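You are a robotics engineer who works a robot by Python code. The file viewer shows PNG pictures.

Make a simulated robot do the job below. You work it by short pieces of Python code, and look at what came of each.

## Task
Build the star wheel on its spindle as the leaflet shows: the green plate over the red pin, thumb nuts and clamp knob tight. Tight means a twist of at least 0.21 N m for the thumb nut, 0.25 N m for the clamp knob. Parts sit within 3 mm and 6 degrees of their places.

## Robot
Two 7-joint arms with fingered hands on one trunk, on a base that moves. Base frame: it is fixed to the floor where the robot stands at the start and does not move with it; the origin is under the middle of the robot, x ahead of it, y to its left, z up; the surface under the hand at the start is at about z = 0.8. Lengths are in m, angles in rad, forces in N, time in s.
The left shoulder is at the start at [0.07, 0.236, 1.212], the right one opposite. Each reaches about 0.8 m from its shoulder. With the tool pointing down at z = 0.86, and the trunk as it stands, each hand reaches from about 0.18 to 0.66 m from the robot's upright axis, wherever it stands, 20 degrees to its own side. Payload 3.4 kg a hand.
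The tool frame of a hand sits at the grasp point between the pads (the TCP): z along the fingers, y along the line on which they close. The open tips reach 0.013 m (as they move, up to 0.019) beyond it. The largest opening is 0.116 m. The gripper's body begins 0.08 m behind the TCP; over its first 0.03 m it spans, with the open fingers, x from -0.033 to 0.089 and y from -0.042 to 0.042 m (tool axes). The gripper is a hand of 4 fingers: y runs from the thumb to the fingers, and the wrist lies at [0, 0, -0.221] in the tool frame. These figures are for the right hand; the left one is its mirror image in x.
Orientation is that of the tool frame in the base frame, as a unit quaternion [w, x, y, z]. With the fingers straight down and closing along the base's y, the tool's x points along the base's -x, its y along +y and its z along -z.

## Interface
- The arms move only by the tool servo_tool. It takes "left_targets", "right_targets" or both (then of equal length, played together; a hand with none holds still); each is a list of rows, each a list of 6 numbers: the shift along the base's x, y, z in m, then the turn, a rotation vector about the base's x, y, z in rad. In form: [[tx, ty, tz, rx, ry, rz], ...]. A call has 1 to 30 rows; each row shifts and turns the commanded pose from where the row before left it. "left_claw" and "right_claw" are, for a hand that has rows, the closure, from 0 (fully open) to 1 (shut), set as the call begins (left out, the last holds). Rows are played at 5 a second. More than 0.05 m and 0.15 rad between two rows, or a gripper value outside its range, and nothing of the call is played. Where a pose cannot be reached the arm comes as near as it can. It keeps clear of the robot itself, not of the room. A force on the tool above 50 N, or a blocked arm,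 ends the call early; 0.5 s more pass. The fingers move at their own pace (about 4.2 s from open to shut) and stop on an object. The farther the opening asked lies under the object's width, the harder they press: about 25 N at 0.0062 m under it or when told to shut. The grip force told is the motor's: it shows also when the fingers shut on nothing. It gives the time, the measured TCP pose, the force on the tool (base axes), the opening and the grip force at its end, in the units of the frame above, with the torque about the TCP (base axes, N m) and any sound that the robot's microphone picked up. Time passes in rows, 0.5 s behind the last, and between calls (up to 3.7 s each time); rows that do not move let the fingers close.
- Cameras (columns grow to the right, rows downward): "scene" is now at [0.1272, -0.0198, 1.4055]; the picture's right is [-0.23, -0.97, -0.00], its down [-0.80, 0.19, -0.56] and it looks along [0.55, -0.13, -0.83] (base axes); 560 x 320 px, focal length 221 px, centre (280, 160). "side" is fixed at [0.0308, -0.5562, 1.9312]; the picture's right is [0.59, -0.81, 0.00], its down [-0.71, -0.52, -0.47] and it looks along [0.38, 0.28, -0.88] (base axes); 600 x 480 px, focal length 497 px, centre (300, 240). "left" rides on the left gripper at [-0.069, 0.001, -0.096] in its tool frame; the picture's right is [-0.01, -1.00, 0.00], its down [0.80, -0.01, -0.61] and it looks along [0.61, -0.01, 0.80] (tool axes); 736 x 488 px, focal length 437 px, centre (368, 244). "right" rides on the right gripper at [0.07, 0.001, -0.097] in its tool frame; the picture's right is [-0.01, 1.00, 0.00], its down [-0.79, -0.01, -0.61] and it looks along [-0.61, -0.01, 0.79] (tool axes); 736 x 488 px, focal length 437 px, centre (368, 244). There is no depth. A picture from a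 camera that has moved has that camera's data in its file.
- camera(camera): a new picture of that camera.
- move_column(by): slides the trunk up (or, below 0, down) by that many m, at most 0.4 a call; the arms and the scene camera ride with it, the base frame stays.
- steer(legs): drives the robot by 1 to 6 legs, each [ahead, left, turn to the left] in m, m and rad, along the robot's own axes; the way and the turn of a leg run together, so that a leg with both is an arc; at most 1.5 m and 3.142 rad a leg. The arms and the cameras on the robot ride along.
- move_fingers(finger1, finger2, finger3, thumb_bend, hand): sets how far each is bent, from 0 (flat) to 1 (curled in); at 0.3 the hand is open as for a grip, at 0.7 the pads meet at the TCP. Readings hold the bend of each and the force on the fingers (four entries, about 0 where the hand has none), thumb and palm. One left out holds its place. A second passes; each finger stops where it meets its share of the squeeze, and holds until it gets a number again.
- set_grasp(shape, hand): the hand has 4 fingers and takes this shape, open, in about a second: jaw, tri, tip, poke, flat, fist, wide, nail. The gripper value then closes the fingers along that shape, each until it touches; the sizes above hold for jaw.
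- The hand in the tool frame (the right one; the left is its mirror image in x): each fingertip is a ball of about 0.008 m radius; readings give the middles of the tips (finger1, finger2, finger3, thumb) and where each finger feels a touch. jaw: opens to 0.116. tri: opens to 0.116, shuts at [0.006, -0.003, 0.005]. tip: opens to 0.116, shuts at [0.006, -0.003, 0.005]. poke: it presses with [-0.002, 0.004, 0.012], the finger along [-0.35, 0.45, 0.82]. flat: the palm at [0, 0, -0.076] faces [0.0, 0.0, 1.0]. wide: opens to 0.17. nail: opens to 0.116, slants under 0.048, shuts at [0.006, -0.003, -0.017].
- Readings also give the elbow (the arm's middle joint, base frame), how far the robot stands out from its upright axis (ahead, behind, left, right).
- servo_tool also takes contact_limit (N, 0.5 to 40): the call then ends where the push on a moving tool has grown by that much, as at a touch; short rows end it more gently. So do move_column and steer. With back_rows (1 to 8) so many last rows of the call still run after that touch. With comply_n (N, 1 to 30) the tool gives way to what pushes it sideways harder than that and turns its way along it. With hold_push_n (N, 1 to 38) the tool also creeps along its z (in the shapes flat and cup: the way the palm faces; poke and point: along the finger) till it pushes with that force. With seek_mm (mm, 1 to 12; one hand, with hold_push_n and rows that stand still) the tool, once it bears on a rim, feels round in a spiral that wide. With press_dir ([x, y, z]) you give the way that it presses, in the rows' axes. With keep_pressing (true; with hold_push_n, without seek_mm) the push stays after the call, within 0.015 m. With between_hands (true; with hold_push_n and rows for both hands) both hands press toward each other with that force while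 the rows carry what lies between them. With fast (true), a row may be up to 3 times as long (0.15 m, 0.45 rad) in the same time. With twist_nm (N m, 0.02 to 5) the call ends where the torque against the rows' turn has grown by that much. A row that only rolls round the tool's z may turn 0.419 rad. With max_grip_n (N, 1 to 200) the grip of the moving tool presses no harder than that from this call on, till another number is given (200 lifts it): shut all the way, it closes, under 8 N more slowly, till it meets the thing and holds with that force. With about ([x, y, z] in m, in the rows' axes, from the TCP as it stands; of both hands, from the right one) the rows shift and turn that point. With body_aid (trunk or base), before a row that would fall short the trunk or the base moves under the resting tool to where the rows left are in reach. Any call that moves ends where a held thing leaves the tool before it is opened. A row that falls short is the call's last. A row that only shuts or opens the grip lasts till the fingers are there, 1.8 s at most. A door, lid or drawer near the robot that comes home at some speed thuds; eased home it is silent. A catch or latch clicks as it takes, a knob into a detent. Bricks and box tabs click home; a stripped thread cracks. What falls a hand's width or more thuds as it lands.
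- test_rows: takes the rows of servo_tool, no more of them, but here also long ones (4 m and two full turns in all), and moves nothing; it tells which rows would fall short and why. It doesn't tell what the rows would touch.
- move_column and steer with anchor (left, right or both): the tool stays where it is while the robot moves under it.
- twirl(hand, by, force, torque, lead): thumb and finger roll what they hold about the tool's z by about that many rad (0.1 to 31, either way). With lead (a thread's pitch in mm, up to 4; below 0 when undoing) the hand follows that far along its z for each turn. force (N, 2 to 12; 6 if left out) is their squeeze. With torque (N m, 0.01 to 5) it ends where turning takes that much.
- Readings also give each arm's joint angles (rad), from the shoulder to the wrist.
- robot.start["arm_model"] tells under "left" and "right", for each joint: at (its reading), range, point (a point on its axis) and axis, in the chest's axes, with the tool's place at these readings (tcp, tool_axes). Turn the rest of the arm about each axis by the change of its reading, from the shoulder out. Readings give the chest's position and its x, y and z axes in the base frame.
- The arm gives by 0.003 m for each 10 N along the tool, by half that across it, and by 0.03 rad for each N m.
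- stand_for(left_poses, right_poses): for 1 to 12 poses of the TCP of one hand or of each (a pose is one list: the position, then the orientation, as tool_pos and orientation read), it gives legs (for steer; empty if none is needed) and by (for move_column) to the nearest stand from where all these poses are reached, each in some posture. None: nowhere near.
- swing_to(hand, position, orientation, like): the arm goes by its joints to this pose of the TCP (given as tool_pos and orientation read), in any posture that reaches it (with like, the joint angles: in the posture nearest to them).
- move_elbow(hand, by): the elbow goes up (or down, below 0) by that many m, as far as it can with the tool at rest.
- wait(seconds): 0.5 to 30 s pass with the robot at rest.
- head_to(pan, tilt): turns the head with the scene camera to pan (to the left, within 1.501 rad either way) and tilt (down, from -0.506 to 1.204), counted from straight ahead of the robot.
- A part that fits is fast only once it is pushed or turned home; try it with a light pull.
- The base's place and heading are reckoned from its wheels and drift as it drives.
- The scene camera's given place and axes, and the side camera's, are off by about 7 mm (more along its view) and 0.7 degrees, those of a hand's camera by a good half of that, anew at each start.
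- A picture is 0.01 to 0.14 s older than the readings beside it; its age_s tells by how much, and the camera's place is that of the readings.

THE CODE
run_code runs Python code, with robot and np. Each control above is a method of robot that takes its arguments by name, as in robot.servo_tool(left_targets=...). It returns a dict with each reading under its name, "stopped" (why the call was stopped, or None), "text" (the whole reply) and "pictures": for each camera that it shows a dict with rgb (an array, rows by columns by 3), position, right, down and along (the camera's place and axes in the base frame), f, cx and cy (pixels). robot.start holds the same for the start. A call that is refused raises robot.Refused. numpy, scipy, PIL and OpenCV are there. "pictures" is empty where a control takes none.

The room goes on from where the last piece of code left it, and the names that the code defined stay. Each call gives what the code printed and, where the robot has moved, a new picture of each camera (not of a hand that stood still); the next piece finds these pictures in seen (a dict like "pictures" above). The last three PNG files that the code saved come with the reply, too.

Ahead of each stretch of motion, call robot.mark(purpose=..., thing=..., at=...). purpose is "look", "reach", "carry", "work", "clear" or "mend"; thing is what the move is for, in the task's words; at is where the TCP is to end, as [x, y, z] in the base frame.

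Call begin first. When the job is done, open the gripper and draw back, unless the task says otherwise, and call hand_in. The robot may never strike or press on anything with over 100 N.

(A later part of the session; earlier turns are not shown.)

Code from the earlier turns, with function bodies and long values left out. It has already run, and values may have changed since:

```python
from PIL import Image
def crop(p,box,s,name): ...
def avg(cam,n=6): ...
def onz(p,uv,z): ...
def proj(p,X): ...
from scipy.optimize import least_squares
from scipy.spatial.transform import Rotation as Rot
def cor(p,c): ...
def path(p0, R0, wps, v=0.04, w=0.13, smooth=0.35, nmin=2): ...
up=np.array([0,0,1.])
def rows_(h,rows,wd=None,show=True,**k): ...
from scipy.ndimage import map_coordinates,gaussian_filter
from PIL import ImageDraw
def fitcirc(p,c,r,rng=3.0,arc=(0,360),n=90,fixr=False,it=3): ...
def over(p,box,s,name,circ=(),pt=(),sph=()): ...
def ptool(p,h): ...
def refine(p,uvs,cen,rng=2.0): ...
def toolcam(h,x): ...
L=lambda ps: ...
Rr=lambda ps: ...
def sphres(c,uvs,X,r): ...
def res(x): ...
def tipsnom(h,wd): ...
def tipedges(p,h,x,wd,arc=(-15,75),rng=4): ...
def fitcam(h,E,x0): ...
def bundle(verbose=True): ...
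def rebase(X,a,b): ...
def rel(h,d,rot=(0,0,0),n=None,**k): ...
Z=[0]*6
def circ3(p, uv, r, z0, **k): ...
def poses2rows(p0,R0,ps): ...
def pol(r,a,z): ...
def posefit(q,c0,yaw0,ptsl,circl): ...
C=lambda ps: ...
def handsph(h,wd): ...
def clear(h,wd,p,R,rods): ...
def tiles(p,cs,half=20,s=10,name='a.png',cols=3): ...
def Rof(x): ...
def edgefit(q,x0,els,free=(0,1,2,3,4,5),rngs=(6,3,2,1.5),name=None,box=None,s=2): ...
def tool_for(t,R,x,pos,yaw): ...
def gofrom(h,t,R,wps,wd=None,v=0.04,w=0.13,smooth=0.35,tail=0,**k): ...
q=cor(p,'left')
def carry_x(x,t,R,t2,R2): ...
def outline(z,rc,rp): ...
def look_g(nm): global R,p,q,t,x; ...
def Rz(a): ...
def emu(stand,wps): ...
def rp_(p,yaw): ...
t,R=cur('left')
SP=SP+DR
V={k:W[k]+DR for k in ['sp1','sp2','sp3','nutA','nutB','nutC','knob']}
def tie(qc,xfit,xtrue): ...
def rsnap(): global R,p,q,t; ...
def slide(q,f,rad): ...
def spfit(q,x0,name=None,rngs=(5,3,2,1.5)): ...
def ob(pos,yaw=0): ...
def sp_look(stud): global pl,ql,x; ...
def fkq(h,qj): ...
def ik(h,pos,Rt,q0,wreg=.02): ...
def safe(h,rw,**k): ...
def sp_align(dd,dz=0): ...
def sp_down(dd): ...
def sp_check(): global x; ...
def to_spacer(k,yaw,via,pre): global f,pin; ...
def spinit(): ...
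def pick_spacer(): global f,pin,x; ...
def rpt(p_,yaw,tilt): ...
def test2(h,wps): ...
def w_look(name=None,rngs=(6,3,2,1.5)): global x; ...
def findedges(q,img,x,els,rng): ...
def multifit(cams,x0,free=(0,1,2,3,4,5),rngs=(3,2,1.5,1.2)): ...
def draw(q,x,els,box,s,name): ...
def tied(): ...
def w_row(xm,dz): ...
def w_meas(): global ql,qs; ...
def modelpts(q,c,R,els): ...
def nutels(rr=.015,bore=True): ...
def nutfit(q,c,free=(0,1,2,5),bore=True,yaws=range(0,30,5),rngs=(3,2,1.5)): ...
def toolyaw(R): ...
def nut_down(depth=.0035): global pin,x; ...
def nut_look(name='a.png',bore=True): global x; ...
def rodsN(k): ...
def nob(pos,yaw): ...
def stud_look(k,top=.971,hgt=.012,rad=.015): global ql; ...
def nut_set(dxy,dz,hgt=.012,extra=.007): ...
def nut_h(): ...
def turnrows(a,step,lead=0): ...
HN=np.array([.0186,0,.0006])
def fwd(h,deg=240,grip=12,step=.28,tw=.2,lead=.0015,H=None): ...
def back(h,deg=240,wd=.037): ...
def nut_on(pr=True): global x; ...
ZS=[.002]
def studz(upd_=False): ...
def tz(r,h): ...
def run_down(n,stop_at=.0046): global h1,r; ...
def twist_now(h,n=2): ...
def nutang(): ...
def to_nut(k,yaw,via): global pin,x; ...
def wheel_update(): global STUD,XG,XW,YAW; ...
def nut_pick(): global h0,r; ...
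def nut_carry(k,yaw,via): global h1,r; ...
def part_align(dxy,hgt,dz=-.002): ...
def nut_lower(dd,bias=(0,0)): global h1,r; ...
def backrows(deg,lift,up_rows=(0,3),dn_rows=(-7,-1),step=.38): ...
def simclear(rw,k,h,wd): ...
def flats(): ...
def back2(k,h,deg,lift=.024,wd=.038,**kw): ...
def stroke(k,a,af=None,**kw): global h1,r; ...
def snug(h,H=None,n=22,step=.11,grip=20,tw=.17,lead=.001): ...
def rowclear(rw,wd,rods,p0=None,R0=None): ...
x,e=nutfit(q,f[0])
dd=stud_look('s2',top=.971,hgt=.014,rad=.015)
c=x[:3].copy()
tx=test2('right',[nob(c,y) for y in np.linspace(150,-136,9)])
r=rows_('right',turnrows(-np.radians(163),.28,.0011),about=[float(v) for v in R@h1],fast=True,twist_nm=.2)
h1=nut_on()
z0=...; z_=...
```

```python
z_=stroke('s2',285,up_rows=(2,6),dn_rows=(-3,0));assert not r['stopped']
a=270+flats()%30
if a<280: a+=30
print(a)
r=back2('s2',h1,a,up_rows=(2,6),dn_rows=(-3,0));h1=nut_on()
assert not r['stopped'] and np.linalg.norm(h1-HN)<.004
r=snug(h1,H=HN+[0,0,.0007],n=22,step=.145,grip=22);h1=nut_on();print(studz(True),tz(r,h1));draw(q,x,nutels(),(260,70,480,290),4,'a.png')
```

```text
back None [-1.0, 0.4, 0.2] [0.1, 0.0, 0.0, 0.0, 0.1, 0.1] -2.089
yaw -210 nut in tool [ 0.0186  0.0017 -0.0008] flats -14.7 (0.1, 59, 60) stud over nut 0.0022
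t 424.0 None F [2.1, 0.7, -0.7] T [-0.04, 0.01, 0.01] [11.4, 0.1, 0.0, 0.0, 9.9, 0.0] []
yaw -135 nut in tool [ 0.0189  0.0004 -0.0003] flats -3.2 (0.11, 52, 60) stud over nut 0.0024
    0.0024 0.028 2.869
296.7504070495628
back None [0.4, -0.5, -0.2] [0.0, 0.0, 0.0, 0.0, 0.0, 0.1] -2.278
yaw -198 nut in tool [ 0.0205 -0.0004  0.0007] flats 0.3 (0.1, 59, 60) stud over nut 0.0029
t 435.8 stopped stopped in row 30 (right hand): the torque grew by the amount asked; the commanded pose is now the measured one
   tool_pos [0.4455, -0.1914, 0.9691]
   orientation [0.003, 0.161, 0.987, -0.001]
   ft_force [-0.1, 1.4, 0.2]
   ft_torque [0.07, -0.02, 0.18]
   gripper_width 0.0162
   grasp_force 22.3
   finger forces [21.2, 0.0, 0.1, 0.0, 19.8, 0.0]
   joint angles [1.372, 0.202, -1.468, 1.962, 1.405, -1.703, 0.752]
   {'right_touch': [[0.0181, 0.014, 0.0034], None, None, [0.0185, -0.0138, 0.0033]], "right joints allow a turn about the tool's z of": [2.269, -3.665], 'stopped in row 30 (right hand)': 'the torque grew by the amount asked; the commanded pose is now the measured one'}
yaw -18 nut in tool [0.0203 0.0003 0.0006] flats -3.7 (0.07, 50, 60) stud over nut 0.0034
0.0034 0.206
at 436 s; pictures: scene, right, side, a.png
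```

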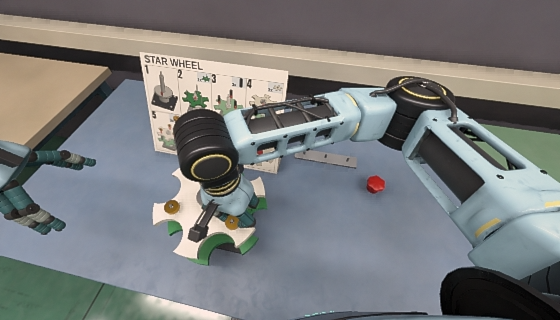

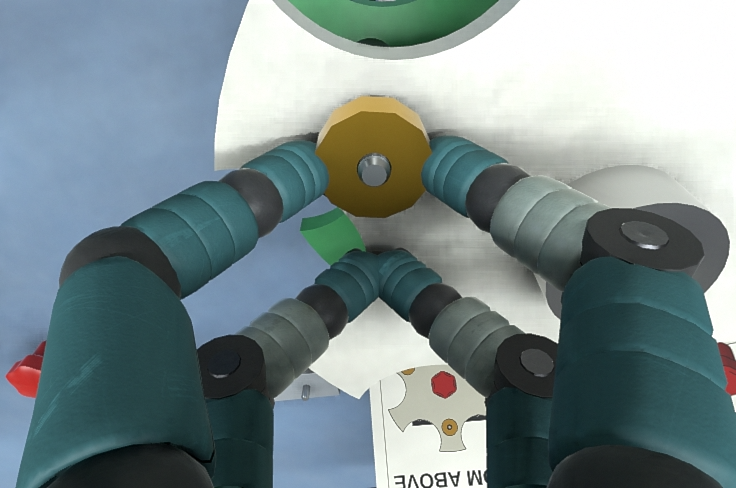

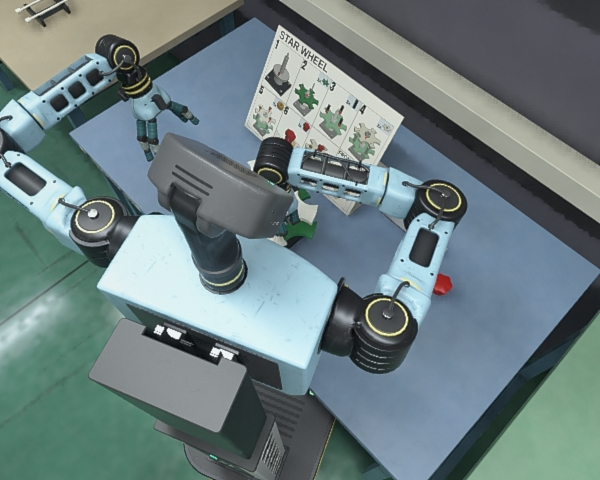

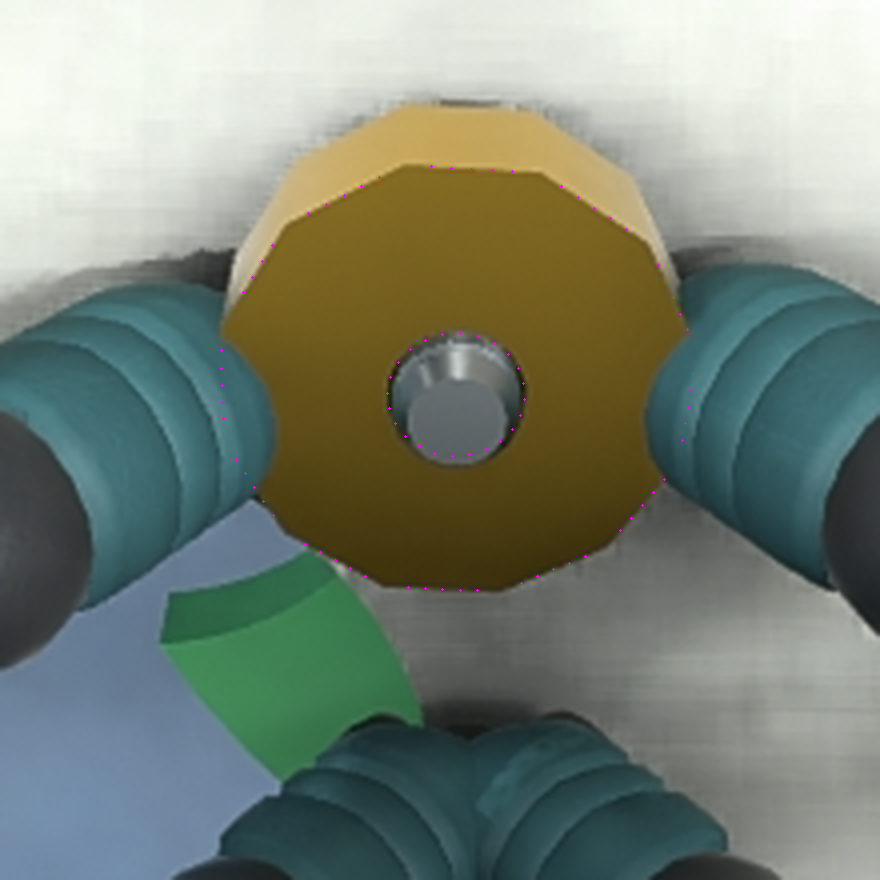

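```python
y0=np.degrees(x[5]);ty0=toolyaw(R)
r=rows_('right',[[0,0,0,0,0,-.035]]*12,wd=0.0,max_grip_n=25,about=[float(v) for v in R@h1],twist_nm=.17)
h1=nut_on();print(studz(True),tz(r,h1),'nut turned',(np.degrees(x[5])-y0+25)%30-25,'tool',toolyaw(R)-ty0);draw(q,x,nutels(),(260,70,480,290),4,'a.png')
print(twist_now(h1,2))
```

```text
t 440.2 stopped stopped in row 10 (right hand): the torque grew by the amount asked; the commanded pose is now the measured one
   tool_pos [0.4435, -0.1956, 0.969]
   orientation [0.002, 0.306, 0.952, -0.003]
   ft_force [1.5, 1.2, -0.3]
   ft_torque [0.01, 0.0, 0.26]
   gripper_width 0.0159
   grasp_force 25.0
   finger forces [25.9, 0.0, 0.0, 0.0, 24.3, 0.0]
   joint angles [1.349, 0.211, -1.452, 1.983, 1.396, -1.726, 1.059]
   {'right_touch': [[0.0183, 0.0145, 0.0042], None, None, [0.0177, -0.014, 0.0032]], "right joints allow a turn about the tool's z of": [1.92, -4.014], 'stopped in row 10 (right hand)': 'the torque grew by the amount asked; the commanded pose is now the measured one'}
yaw -36 nut in tool [ 0.0203 -0.0002  0.001 ] flats 2.8 (0.07, 53, 60) stud over nut 0.0034
0.0034 0.298 nut turned -10.989288479420487 tool -17.480867720525865
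[np.float64(0.305), np.float64(0.272)]
at 441 s; pictures: scene, right, side, a.png
```

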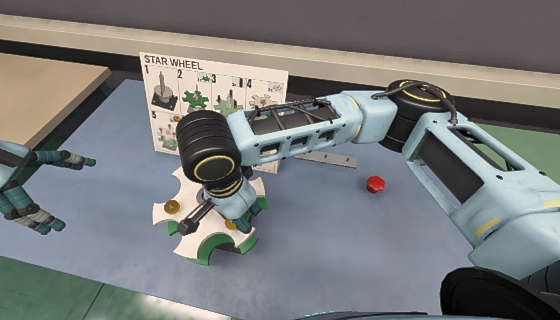

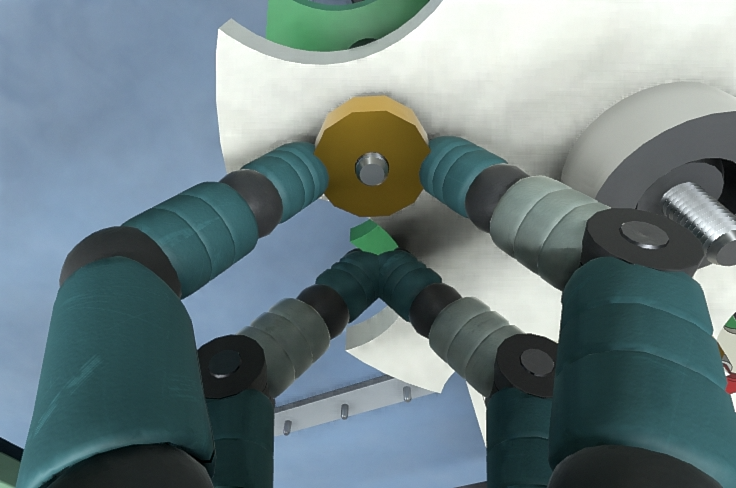

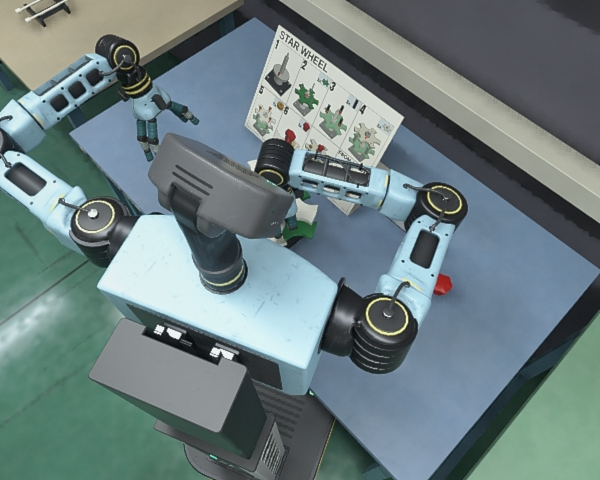

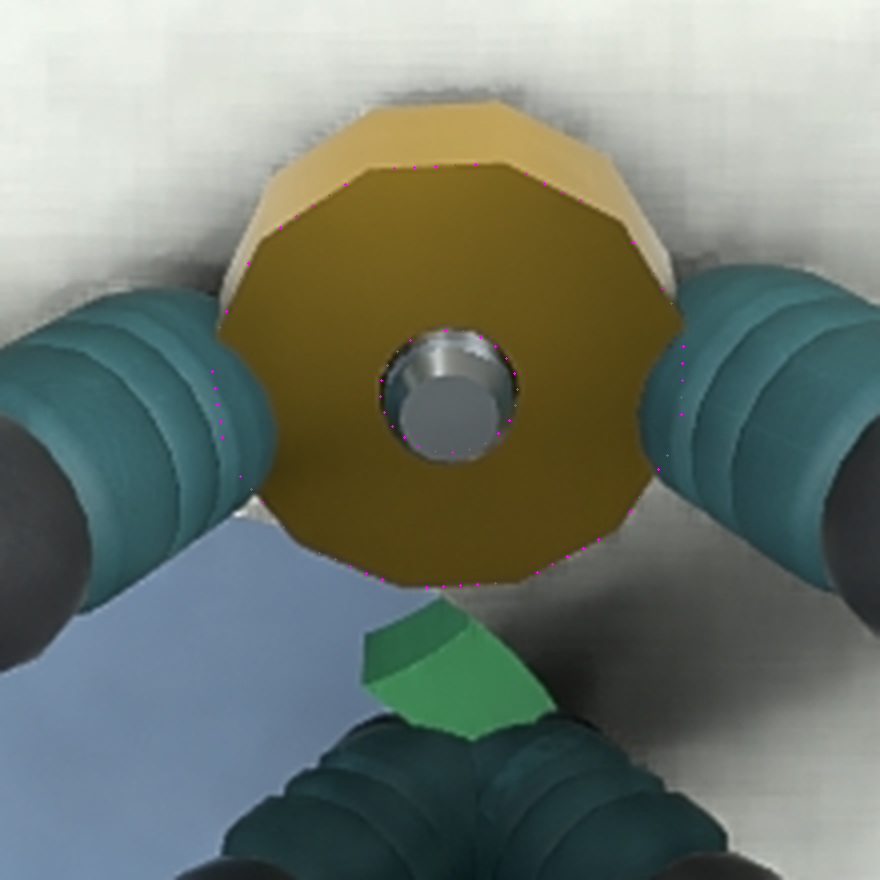

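```python
ps=avg('scene',8);qs=cor(ps,'scene');u=proj(qs,V['knob']).astype(int);print(u)
over(qs,(u[0]-22,u[1]-20,u[0]+22,u[1]+24),20,'a.png',circ=[(V['knob'],.0225),(V['knob']*[1,1,0]+.802*up,.015)])
crop(ps,(130,45,300,180),6,'b.png')
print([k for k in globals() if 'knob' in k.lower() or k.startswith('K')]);print(V)
import os;print(os.listdir('.'))
```

```text
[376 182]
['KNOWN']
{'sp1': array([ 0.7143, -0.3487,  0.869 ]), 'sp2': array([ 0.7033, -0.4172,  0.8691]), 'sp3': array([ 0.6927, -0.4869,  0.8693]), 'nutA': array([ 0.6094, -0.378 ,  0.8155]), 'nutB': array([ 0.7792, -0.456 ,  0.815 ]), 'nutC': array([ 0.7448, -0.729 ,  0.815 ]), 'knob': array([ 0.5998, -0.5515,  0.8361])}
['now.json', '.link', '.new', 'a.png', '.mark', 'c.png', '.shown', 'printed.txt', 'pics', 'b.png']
at 441 s; pictures: a.png, b.png
```

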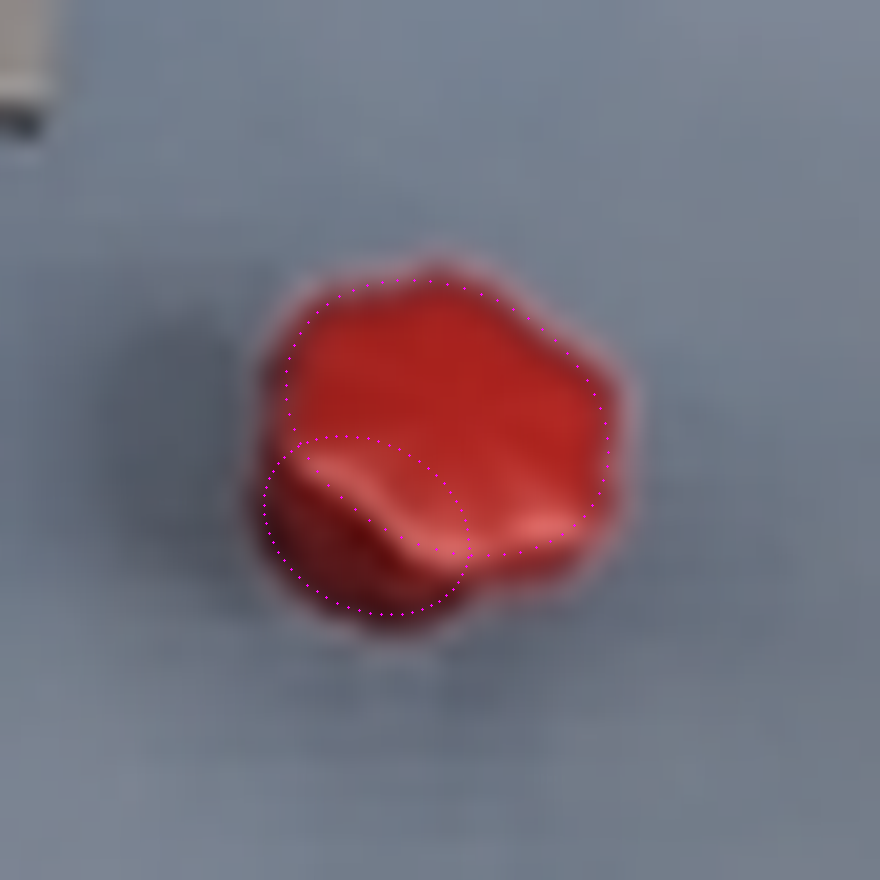

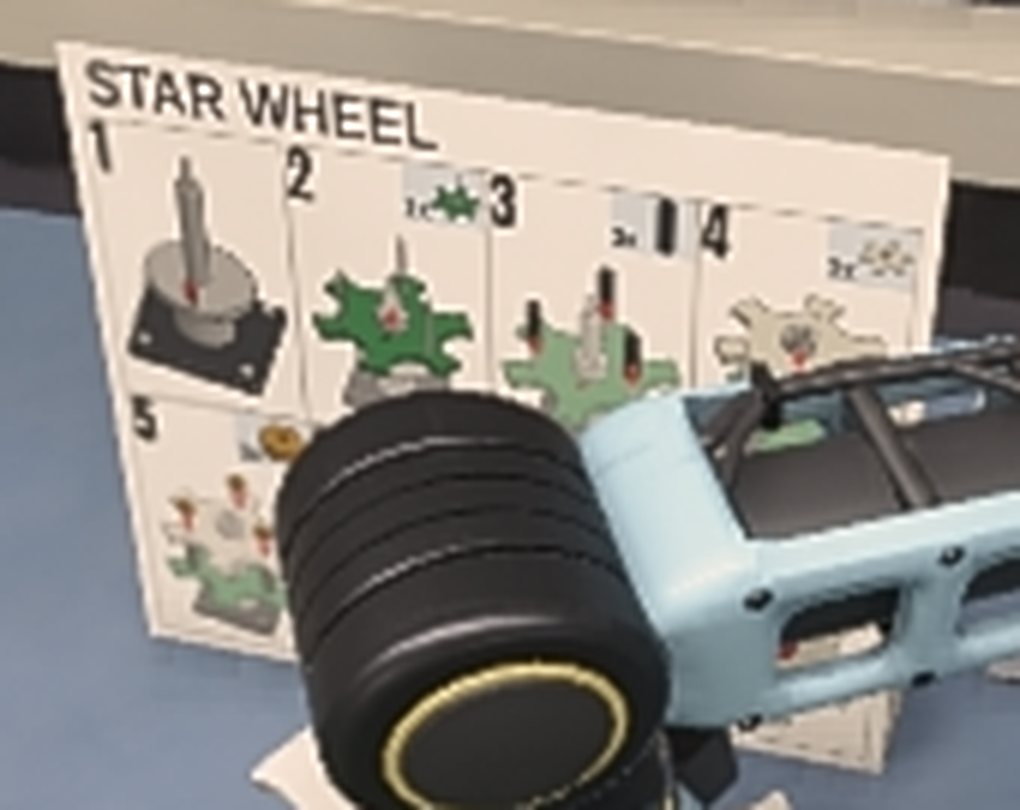

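```python
L=[onz(qs,np.array(a)/20+[u[0]-22,u[1]-20],.835) for a in[(435,268),(612,388),(595,540),(450,562),(292,458),(305,298)]]
cK=np.mean(L,0);print(cK,[(round(np.degrees(np.arctan2(*(l-cK)[1::-1]))%60),round(np.linalg.norm(l-cK),4)) for l in L])
for yw in(20,50,80):
    wps=[(t+.05*up,R),rp_([.47,-.32,1.01],-36+(yw+36)*.35),rp_([.585,-.53,.91],yw-8),rp_(V['knob']+.035*up,yw)]
    rw=path(t,R,wps,v=.042,w=.145,smooth=.3);print(yw,len(rw),rowclear(rw,.064,rodsN('s2'))[:9],robot.test_rows(right_targets=rw)['text'][:22])
    print(test2('right',wps+[rp_(V['knob']-.006*up,yw),rp_(V['knob']+.05*up,yw),rp_([.54,-.35,1.02],(yw+175)/2),rp_(SP+1.04*up,170),rp_(SP+1.0*up,170)]+[rp_(SP+1.0*up,y) for y in(100,30,-40,-100,-145)]))
```

```text
[ 0.6002 -0.5521  0.835 ] [(52, np.float64(0.0253)), (43, np.float64(0.0254)), (41, np.float64(0.0255)), (49, np.float64(0.0238)), (47, np.float64(0.0248)), (41, np.float64(0.0255))]
20 14 [4, 13, 33, 54, 84, 116, 145, 172, 196] every row is in reach

every row is in reach
50 14 [4, 13, 33, 52, 78, 107, 136, 159, 183] every row is in reach

every row is in reach
80 17 [4, 13, 33, 48, 65, 87, 111, 130, 147] every row is in reach

every row is in reach
at 441 s; pictures: scene, side
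```

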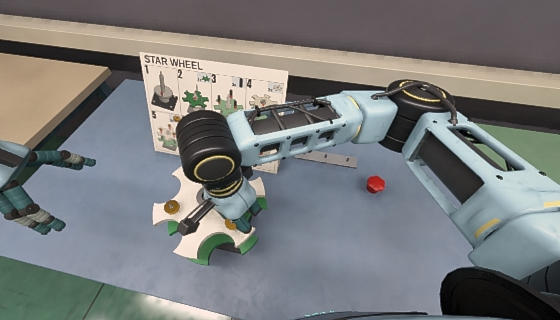

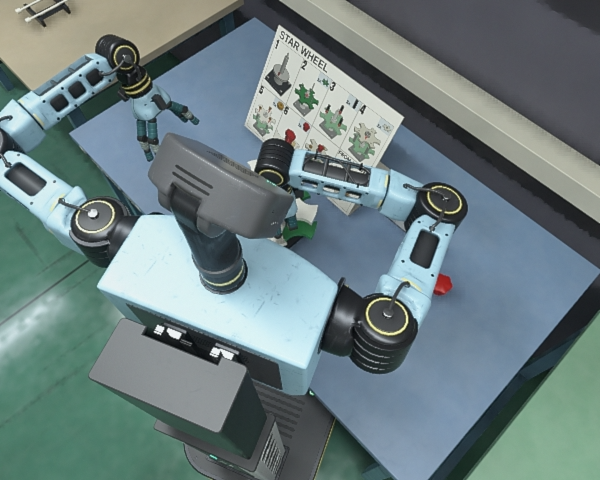

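```python
yw=45.5
robot.mark(purpose='clear',thing='thumb nut',at=[float(v) for v in t+.05*up])
r=rows_('right',[Z]*3,wd=0.039,show=False);print(r['right_finger forces'])
y1=np.degrees(x[5]);h1=nut_on();print('nut turned on release',(np.degrees(x[5])-y1+15)%30-15)
robot.mark(purpose='reach',thing='clamp knob',at=[float(v) for v in rp_(cK-.006*up,yw)[0]])
wps=[(t+.05*up,R),rp_([.47,-.32,1.01],-36+(yw+36)*.35),rp_([.585,-.53,.91],yw-8),rp_(cK+.036*up,yw)]
r=safe('right',path(t,R,wps,v=.042,w=.145,smooth=.3),wd=.06)
pin=rsnap();u=proj(q,cK).astype(int);print(u,pin)
over(q,(u[0]-110,max(u[1]-110,0),u[0]+110,u[1]+110),4,'a.png',circ=[(cK,.025)])
crop(avg('left',3),(190,150,540,470),3,'b.png')
```

```text
[0.0, 0.0, 0.1, 0.1, 0.0, 0.0]
yaw -36 nut in tool [0.0206 0.0003 0.0005] flats 3.7 (0.07, 60, 60) stud over nut 0.0032
nut turned on release 0.6337049867794633
t 447.0 stopped None
   tool_pos [0.6137, -0.54, 0.8738]
   orientation [0.0, -0.388, 0.921, 0.004]
   ft_force [-0.4, 0.2, -0.1]
   ft_torque [0.02, -0.05, 0.03]
   gripper_width 0.0598
   grasp_force 0.0
   finger forces [0.1, 0.1, 0.0, 0.1, 0.0, 0.1]
   joint angles [1.094, 1.384, -1.415, 2.026, 1.354, -1.325, -1.445]
   {"right joints allow a turn about the tool's z of": [4.363, -1.571]}
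[376 112] [ 0.6021 -0.5524  0.8695]
at 447 s; pictures: scene, right, side, a.png, b.png
```

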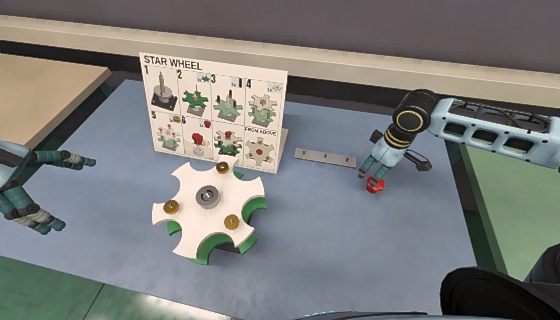

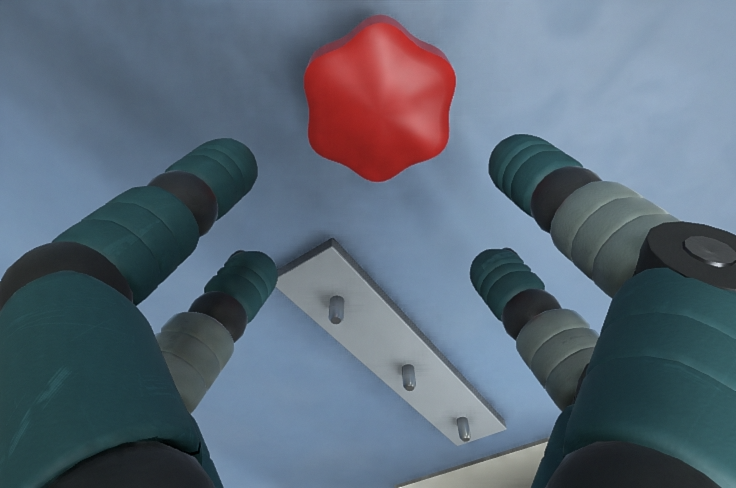

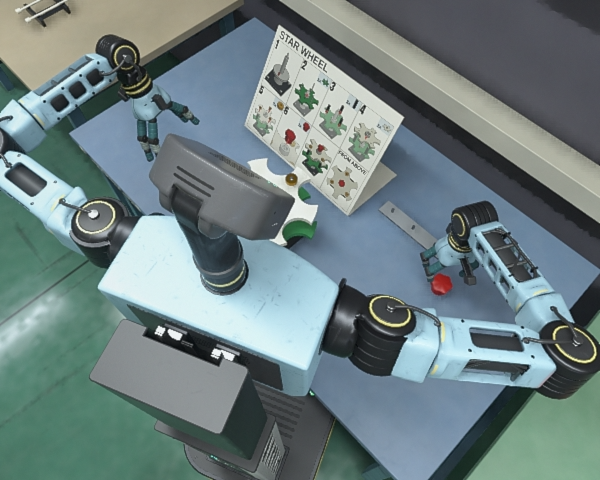

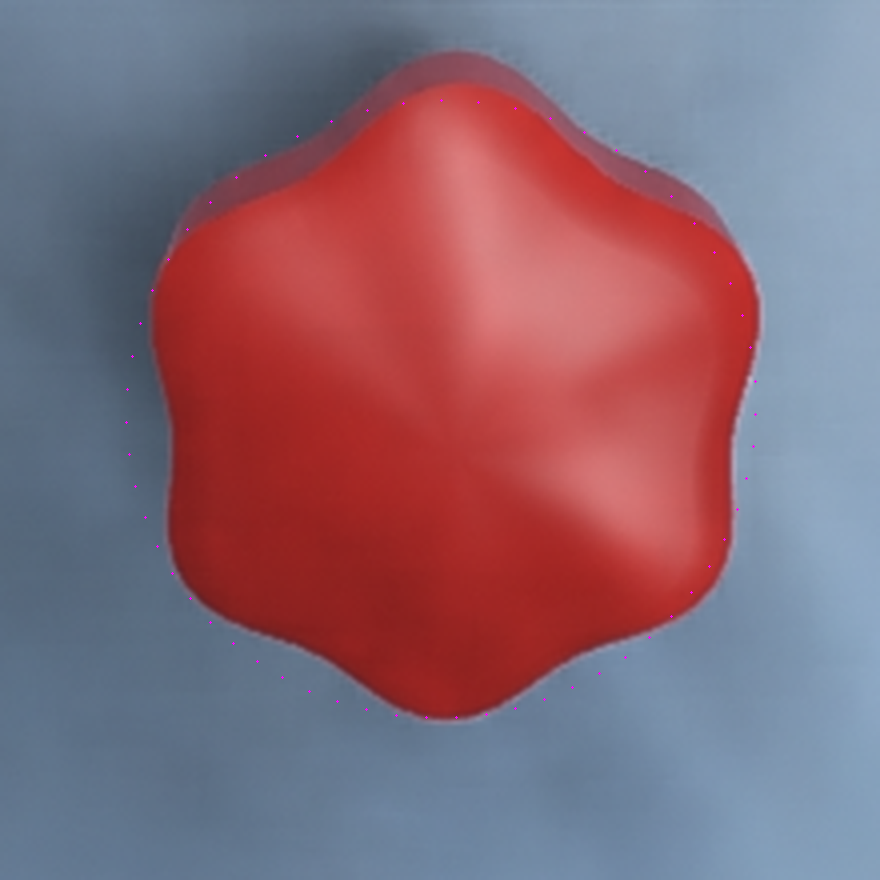

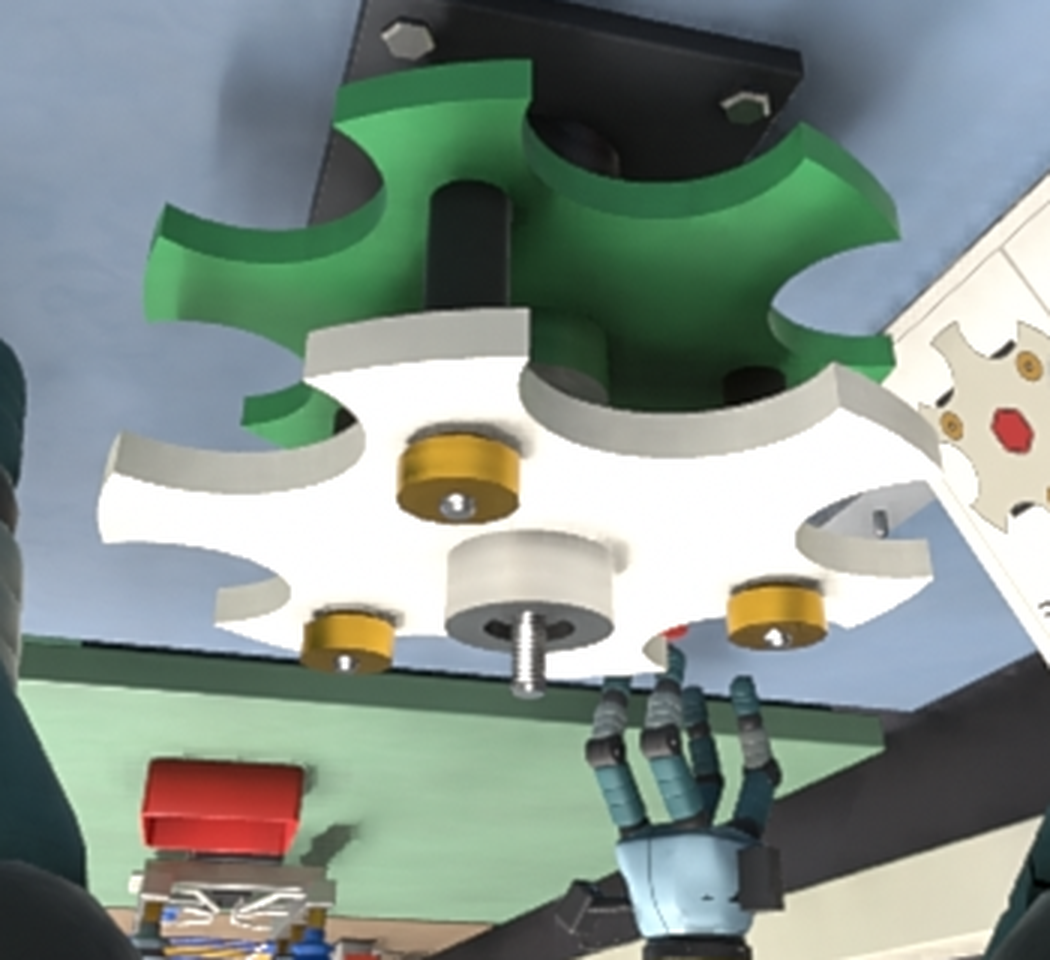

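```python
def knobels(r0,a,z=0,arc=(0,360)):
    f=lambda th: pol(r0+a*np.cos(np.radians(6*th)),th,z)
    return [('s',f(th),f(th+3),1) for th in np.arange(arc[0],arc[1],3)]
res=[]
for r0 in(.023,.0235,.024,.0245,.025):
    for a in(.0012,.0015,.0018,.0021):
        x_,e=edgefit(q,np.r_[cK+[.001,-.001,0],0,0,np.radians(45.5)],knobels(r0,a),free=(0,1,2,5),rngs=(5,3,2,1.5))
        res.append((e[0],r0,a,x_.round(4),e))
for v in sorted(res,key=lambda v:v[0])[:10]: print(v)
qk1=q
```

```text
(0.28, 0.024, 0.0018, array([ 0.5993, -0.5517,  0.8347,  0.    ,  0.    ,  0.7773]), (0.28, 120, 120))
(0.3, 0.025, 0.0012, array([ 0.6009, -0.5534,  0.8365,  0.    ,  0.    ,  0.697 ]), (0.3, 51, 120))
(0.31, 0.024, 0.0015, array([ 0.5993, -0.5517,  0.8348,  0.    ,  0.    ,  0.7786]), (0.31, 120, 120))
(0.33, 0.024, 0.0012, array([ 0.601 , -0.5533,  0.8355,  0.    ,  0.    ,  0.9136]), (0.33, 50, 120))
(0.36, 0.023, 0.0015, array([ 0.6008, -0.5522,  0.8337,  0.    ,  0.    ,  0.8092]), (0.36, 64, 120))
(0.36, 0.023, 0.0021, array([ 0.6016, -0.5521,  0.8328,  0.    ,  0.    ,  0.8272]), (0.36, 60, 120))
(0.38, 0.0245, 0.0021, array([ 0.6007, -0.553 ,  0.8367,  0.    ,  0.    ,  0.851 ]), (0.38, 44, 120))
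(0.4, 0.0245, 0.0012, array([ 0.6002, -0.5541,  0.8387,  0.    ,  0.    ,  0.714 ]), (0.4, 49, 120))
(0.41, 0.025, 0.0021, array([ 0.6   , -0.5544,  0.8394,  0.    ,  0.    ,  0.7335]), (0.41, 49, 120))
(0.45, 0.023, 0.0018, array([ 0.6012, -0.5516,  0.8326,  0.    ,  0.    ,  0.7725]), (0.45, 71, 120))
at 447 s; pictures: none, as the robot has not moved
```

```python
KP=[.024,.0018,.011,0.0]
def kedge(q,c):
    im=gaussian_filter(q['rgb'].astype(float),(.6,.6,0));red=im[...,0]-im[...,1]
    u0=proj(q,c);an=np.radians(np.arange(0,360,2.));ts=np.arange(30,150,.2);d=np.stack([np.cos(an),np.sin(an)],1)
    P=u0+d[:,None]*ts[None,:,None];v=map_coordinates(red,[P[...,1]-.5,P[...,0]-.5],order=1,mode='nearest');rr=np.full(len(an),np.nan)
    for i,w in enumerate(v):
        j=np.argmax(w<8)
        if j<20 or j>len(ts)-15 or P[i,j,1]<3: continue
        lv=(w[j-12]+w[j+12])/2;s=w[j-12:j+13];k=np.argmax(s<lv)
        if k>0: rr[i]=ts[j-12+k-1]+.2*(s[k-1]-lv)/(s[k-1]-s[k])
    ok=np.isfinite(rr);return u0,an[ok],rr[ok]
def kout(kp,z):
    th=np.radians(np.arange(0,360,1.5));rad=kp[0]+kp[1]*np.cos(6*th)+kp[3]*np.cos(12*th);return np.stack([rad*np.cos(th),rad*np.sin(th),0*th+z],1)
def ksil(q,xk,kp,u0,an):
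    o=[]
    for z in(0,-kp[2]/2,-kp[2]):
        w=proj(q,xk[:3]+kout(kp,z)@Rof(xk).T)-u0;o.append(np.interp(an,np.arctan2(w[:,1],w[:,0]),np.linalg.norm(w,axis=1),period=2*np.pi))
    return np.max(o,0)
def kfit(q,x0,free=(0,1,2,5),fk=(),name=None):
    y=np.r_[x0,KP];idx=list(free)+[6+i for i in fk];sc_=np.array([.001]*3+[.01]*3+[.001]*4)
    u0,an,rr=kedge(q,y[:3])
    def res(v):
        z=y.copy();z[idx]=v;return ksil(q,z[:6],z[6:],u0,an)-rr
    for fs in(3,1,.4):
        so=least_squares(res,y[idx],loss='cauchy',f_scale=fs,x_scale=sc_[idx]);y[idx]=so.x
    if name:
        b=(int(u0[0])-130,max(int(u0[1])-135,0),int(u0[0])+130,int(u0[1])+125);im=Image.fromarray(q['rgb']).crop(b);im=im.resize((im.width*3,im.height*3),Image.LANCZOS);d_=ImageDraw.Draw(im)
        for z,col in((0,(0,255,255)),(-y[8],(255,255,0))):
            for w in (proj(q,y[:3]+kout(y[6:],z)[::2]@Rof(y[:6]).T)-b[:2])*3: d_.ellipse([w[0]-1,w[1]-1,w[0]+1,w[1]+1],fill=col)
        im.save(name)
    return y[:6],y[6:],(round(float(np.median(abs(so.fun))),2),int((abs(so.fun)<1).sum()),len(rr))
x,kp,e=kfit(q,np.r_[.5993,-.5517,.835,0,0,.777],free=(0,1,5),fk=(0,1,2,3),name='a.png');print(x,kp.round(5),e,np.degrees(x[5]))
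```

```text
[ 0.5993 -0.5517  0.835   0.      0.      0.7777] [ 0.0241  0.0016  0.0118 -0.    ] (0.07, 180, 180) 44.55746303043535
at 447 s; pictures: a.png
```

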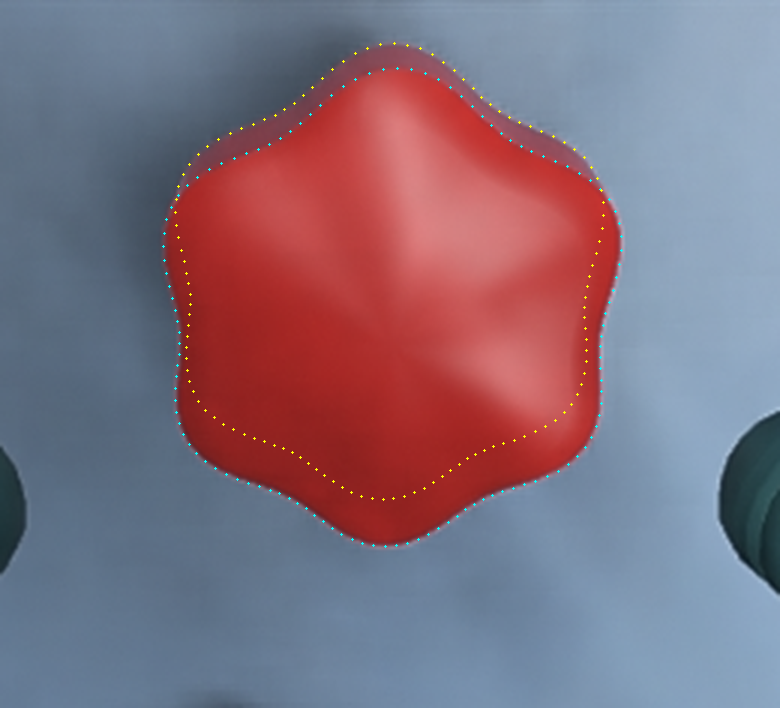

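```python
KP=list(kp);xk1=x.copy()
tg=rp_(x[:3]-.005*up,np.degrees(x[5]));d=np.r_[tg[0]-t,Rot.from_matrix(tg[1]@R.T).as_rotvec()]
r=safe('right',[d*[.5,.5,.2,.5,.5,.5]]*2+[d*[0,0,.2,0,0,0]]*2+[d*[0,0,.1,0,0,0]]*2,contact_limit=4)
pin=rsnap()
for zt in(.832,.834,.836,.838,.84):
    a1,k1,e1=kfit(qk1,np.r_[xk1[:2],zt,0,0,xk1[5]],free=(0,1,5),fk=(0,1,2));a2,k2,e2=kfit(q,np.r_[xk1[:2],zt,0,0,xk1[5]],free=(0,1,5),fk=(0,1,2),name='a.png' if zt==.836 else None)
    print(zt,a1[:2],k1[:3]*1000,e1,'|',a2[:2],k2[:3]*1000,e2)
print(pin)
ps=avg('scene',8);qs=cor(ps,'scene');u=proj(qs,V['knob']).astype(int)
crop(qs,(u[0]-30,u[1]-35,u[0]+30,u[1]+25),14,'b.png')
```

```text
t 449.1 stopped None
   tool_pos [0.612, -0.5375, 0.8353]
   orientation [0.0, -0.38, 0.925, 0.003]
   ft_force [0.7, 0.0, -0.9]
   ft_torque [0.0, 0.0, 0.02]
   gripper_width 0.0598
   grasp_force 0.1
   finger forces [0.1, 0.0, 0.0, 0.0, 0.1, 0.1]
   joint angles [1.026, 1.34, -1.452, 1.977, 1.292, -1.241, -1.415]
   {"right joints allow a turn about the tool's z of": [4.363, -1.571]}
0.832 [ 0.6    -0.5508] [24.6328  1.6719 12.1084] (0.07, 180, 180) | [ 0.6007 -0.5502] [24.8489  1.6953 12.3585] (0.1, 180, 180)
0.834 [ 0.5995 -0.5514] [24.2769  1.6473 11.9542] (0.07, 180, 180) | [ 0.5999 -0.551 ] [24.3603  1.663  12.1257] (0.1, 180, 180)
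0.836 [ 0.599 -0.552] [23.9262  1.625  11.7356] (0.07, 180, 180) | [ 0.5992 -0.5517] [23.8742  1.6287 11.8875] (0.11, 180, 180)
0.838 [ 0.5985 -0.5526] [23.5713  1.6028 11.595 ] (0.07, 180, 180) | [ 0.5984 -0.5525] [23.3868  1.5958 11.6515] (0.11, 180, 180)
0.84 [ 0.598  -0.5532] [23.2203  1.5779 11.3795] (0.07, 180, 180) | [ 0.5977 -0.5532] [22.9001  1.5639 11.3867] (0.11, 180, 180)
[ 0.599  -0.5505  0.832 ]
at 449 s; pictures: scene, right, side, a.png, b.png
```

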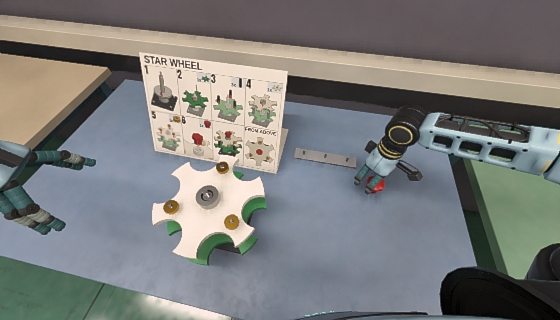

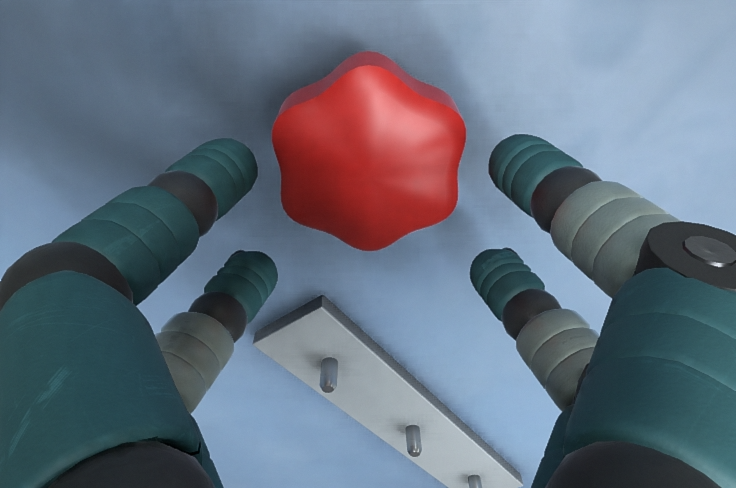

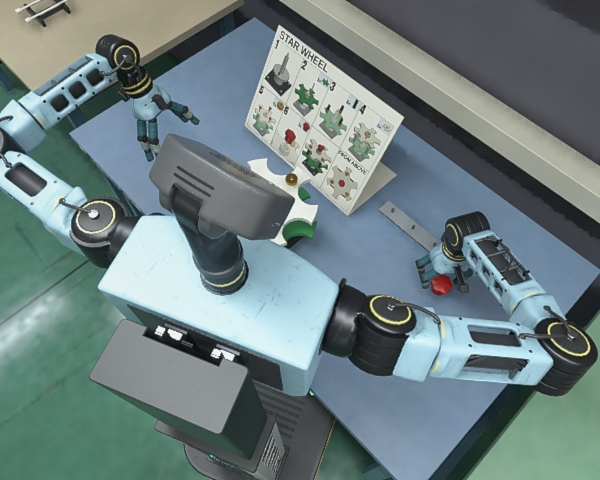

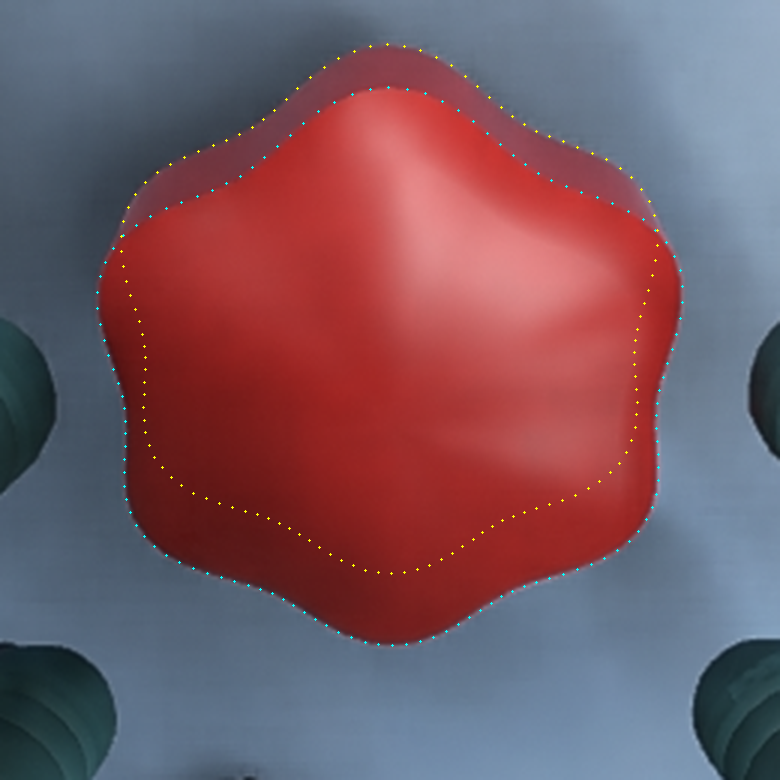

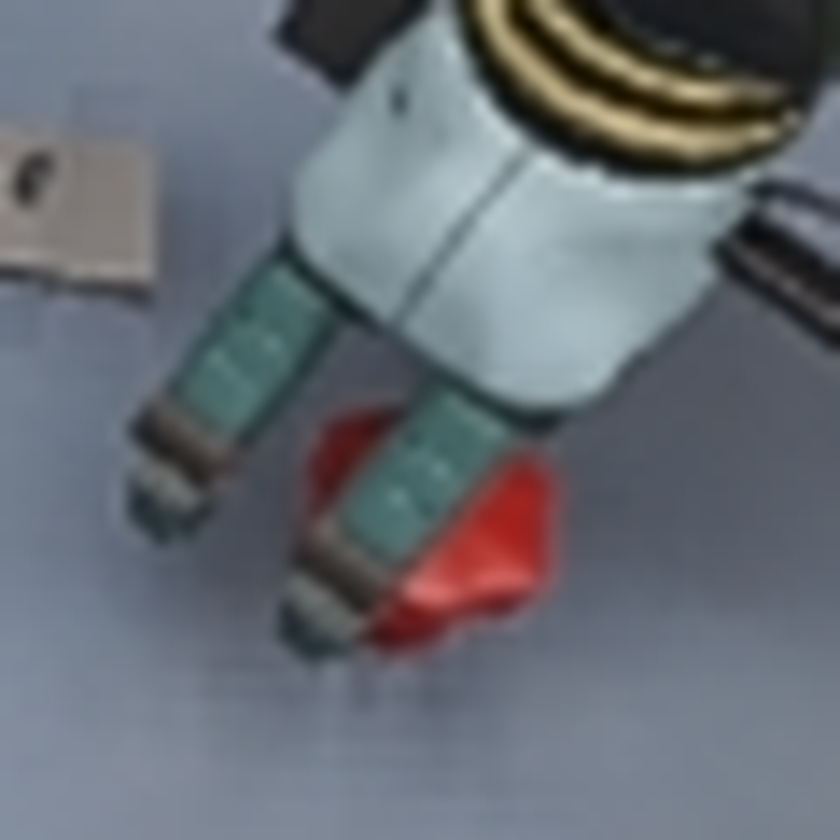

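```python
KP=[.02402,.00164,.01195,0]
x,_,e=kfit(q,np.r_[.5994,-.5515,.8353,0,0,xk1[5]]);print(x,e)
d=x[:3]-.006*up-pin;print(d);assert np.linalg.norm(d)<.004
r=rows_('right',[np.r_[d[:2]*.8,d[2]*.9,0,0,0]]+[Z]*12,wd=0.0,max_grip_n=12)
def knob_look(name='a.png',free=(0,1,2,3,4,5)):
    global x
    t0,R0=t,R;rsnap();x0=carry_x(x,t0,R0,t,R)
    x,_,e=kfit(q,x0,free=free,name=name);h=R.T@(x[:3]-t);print('knob',x[:3],np.degrees(x[3:]),e,'in tool',h);return h
h0=knob_look()
```

```text
[ 0.5994 -0.5515  0.8354  0.      0.      0.7779] (0.1, 180, 180)
[ 0.0004 -0.001  -0.0026]
t 452.1 stopped None
   tool_pos [0.6108, -0.5394, 0.8342]
   orientation [0.0, -0.38, 0.925, 0.003]
   ft_force [0.1, 0.5, 1.7]
   ft_torque [0.0, -0.01, -0.04]
   gripper_width 0.0294
   grasp_force 12.2
   finger forces [11.4, 0.0, 0.0, 0.0, 11.3, 0.0]
   joint angles [1.021, 1.34, -1.454, 1.972, 1.286, -1.232, -1.417]
   {'left_mean force': [0.07, 0.11, 0.12], 'right_mean force': [-0.11, -0.01, 0.13], 'right_touch': [[0.0181, 0.0234, 0.0038], None, None, [0.019, -0.0246, 0.0036]], "right joints allow a turn about the tool's z of": [4.363, -1.571]}
knob [ 0.5998 -0.5511  0.836 ] [-0.2194 -0.3713 43.9279] (0.13, 174, 180) in tool [ 0.0187  0.0002 -0.0019]
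at 452 s; pictures: scene, right, side, a.png
```

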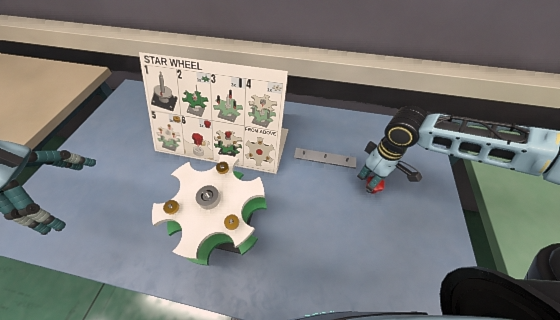

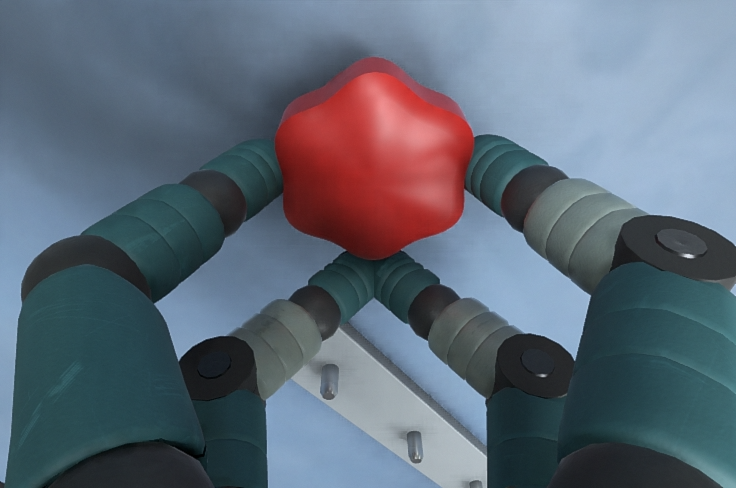

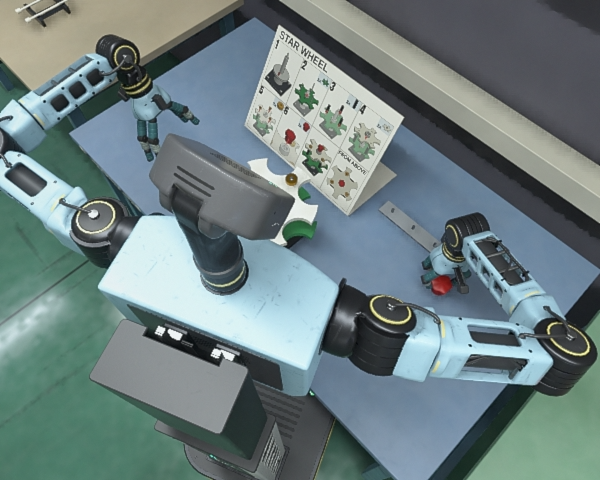

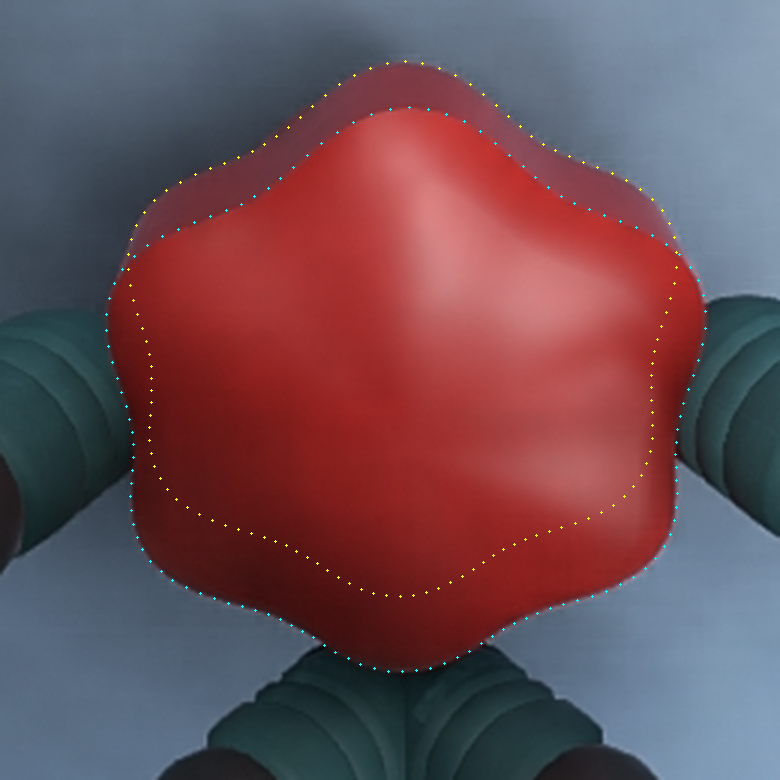

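```python
h1=h0;KH=.035
robot.mark(purpose='carry',thing='clamp knob',at=[float(v) for v in nob(SP+1.014*up,172)[0]])
r=safe('right',[[0,0,.004,0,0,0],[0,0,.008,0,0,0],[0,0,.012,0,0,0]],show=False)
h1=knob_look(None);assert np.linalg.norm(h1-h0)<.002
wps=[nob([.595,-.535,.91],50),nob([.535,-.34,1.035],115),nob(SP+[.008,-.04,1.05],163),nob(SP+1.041*up,172)]
r=safe('right',path(t,R,wps,v=.04,w=.148,smooth=.35))
h1=knob_look('c.png')
dd=stud_look('sp',top=.996,hgt=KH,rad=.0256)
```

```text
knob [ 0.5967 -0.5512  0.8602] [-0.0335 -0.3171 43.9922] (0.18, 175, 180) in tool [ 0.0187  0.0003 -0.0017]
t 457.6 stopped None
   tool_pos [0.4639, -0.1234, 1.0355]
   orientation [0.001, 0.997, -0.072, -0.003]
   ft_force [-1.0, 0.3, -0.5]
   ft_torque [0.03, 0.03, 0.0]
   gripper_width 0.0289
   grasp_force 11.4
   finger forces [11.8, 0.0, 0.0, 0.1, 11.7, 0.1]
   joint angles [1.573, -0.021, -1.417, 1.613, 1.581, -1.721, -2.67]
   {'right_touch': [[0.0178, 0.0239, 0.0038], None, None, [0.0188, -0.0235, 0.0033]], "right joints allow a turn about the tool's z of": [5.585, -0.175]}
knob [ 0.4817 -0.1234  1.0391] [  0.7658  -0.4353 170.946 ] (0.22, 160, 172) in tool [ 0.0184  0.0003 -0.0016]
white by right cam [-0.0021  0.0023  0.0009] 108.54608062953224 (0.1, 40, 162)
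stud top - part bottom [-0.0032  0.0006 -0.0072]
at 458 s; pictures: scene, right, side, c.png, a.png, b.png
```

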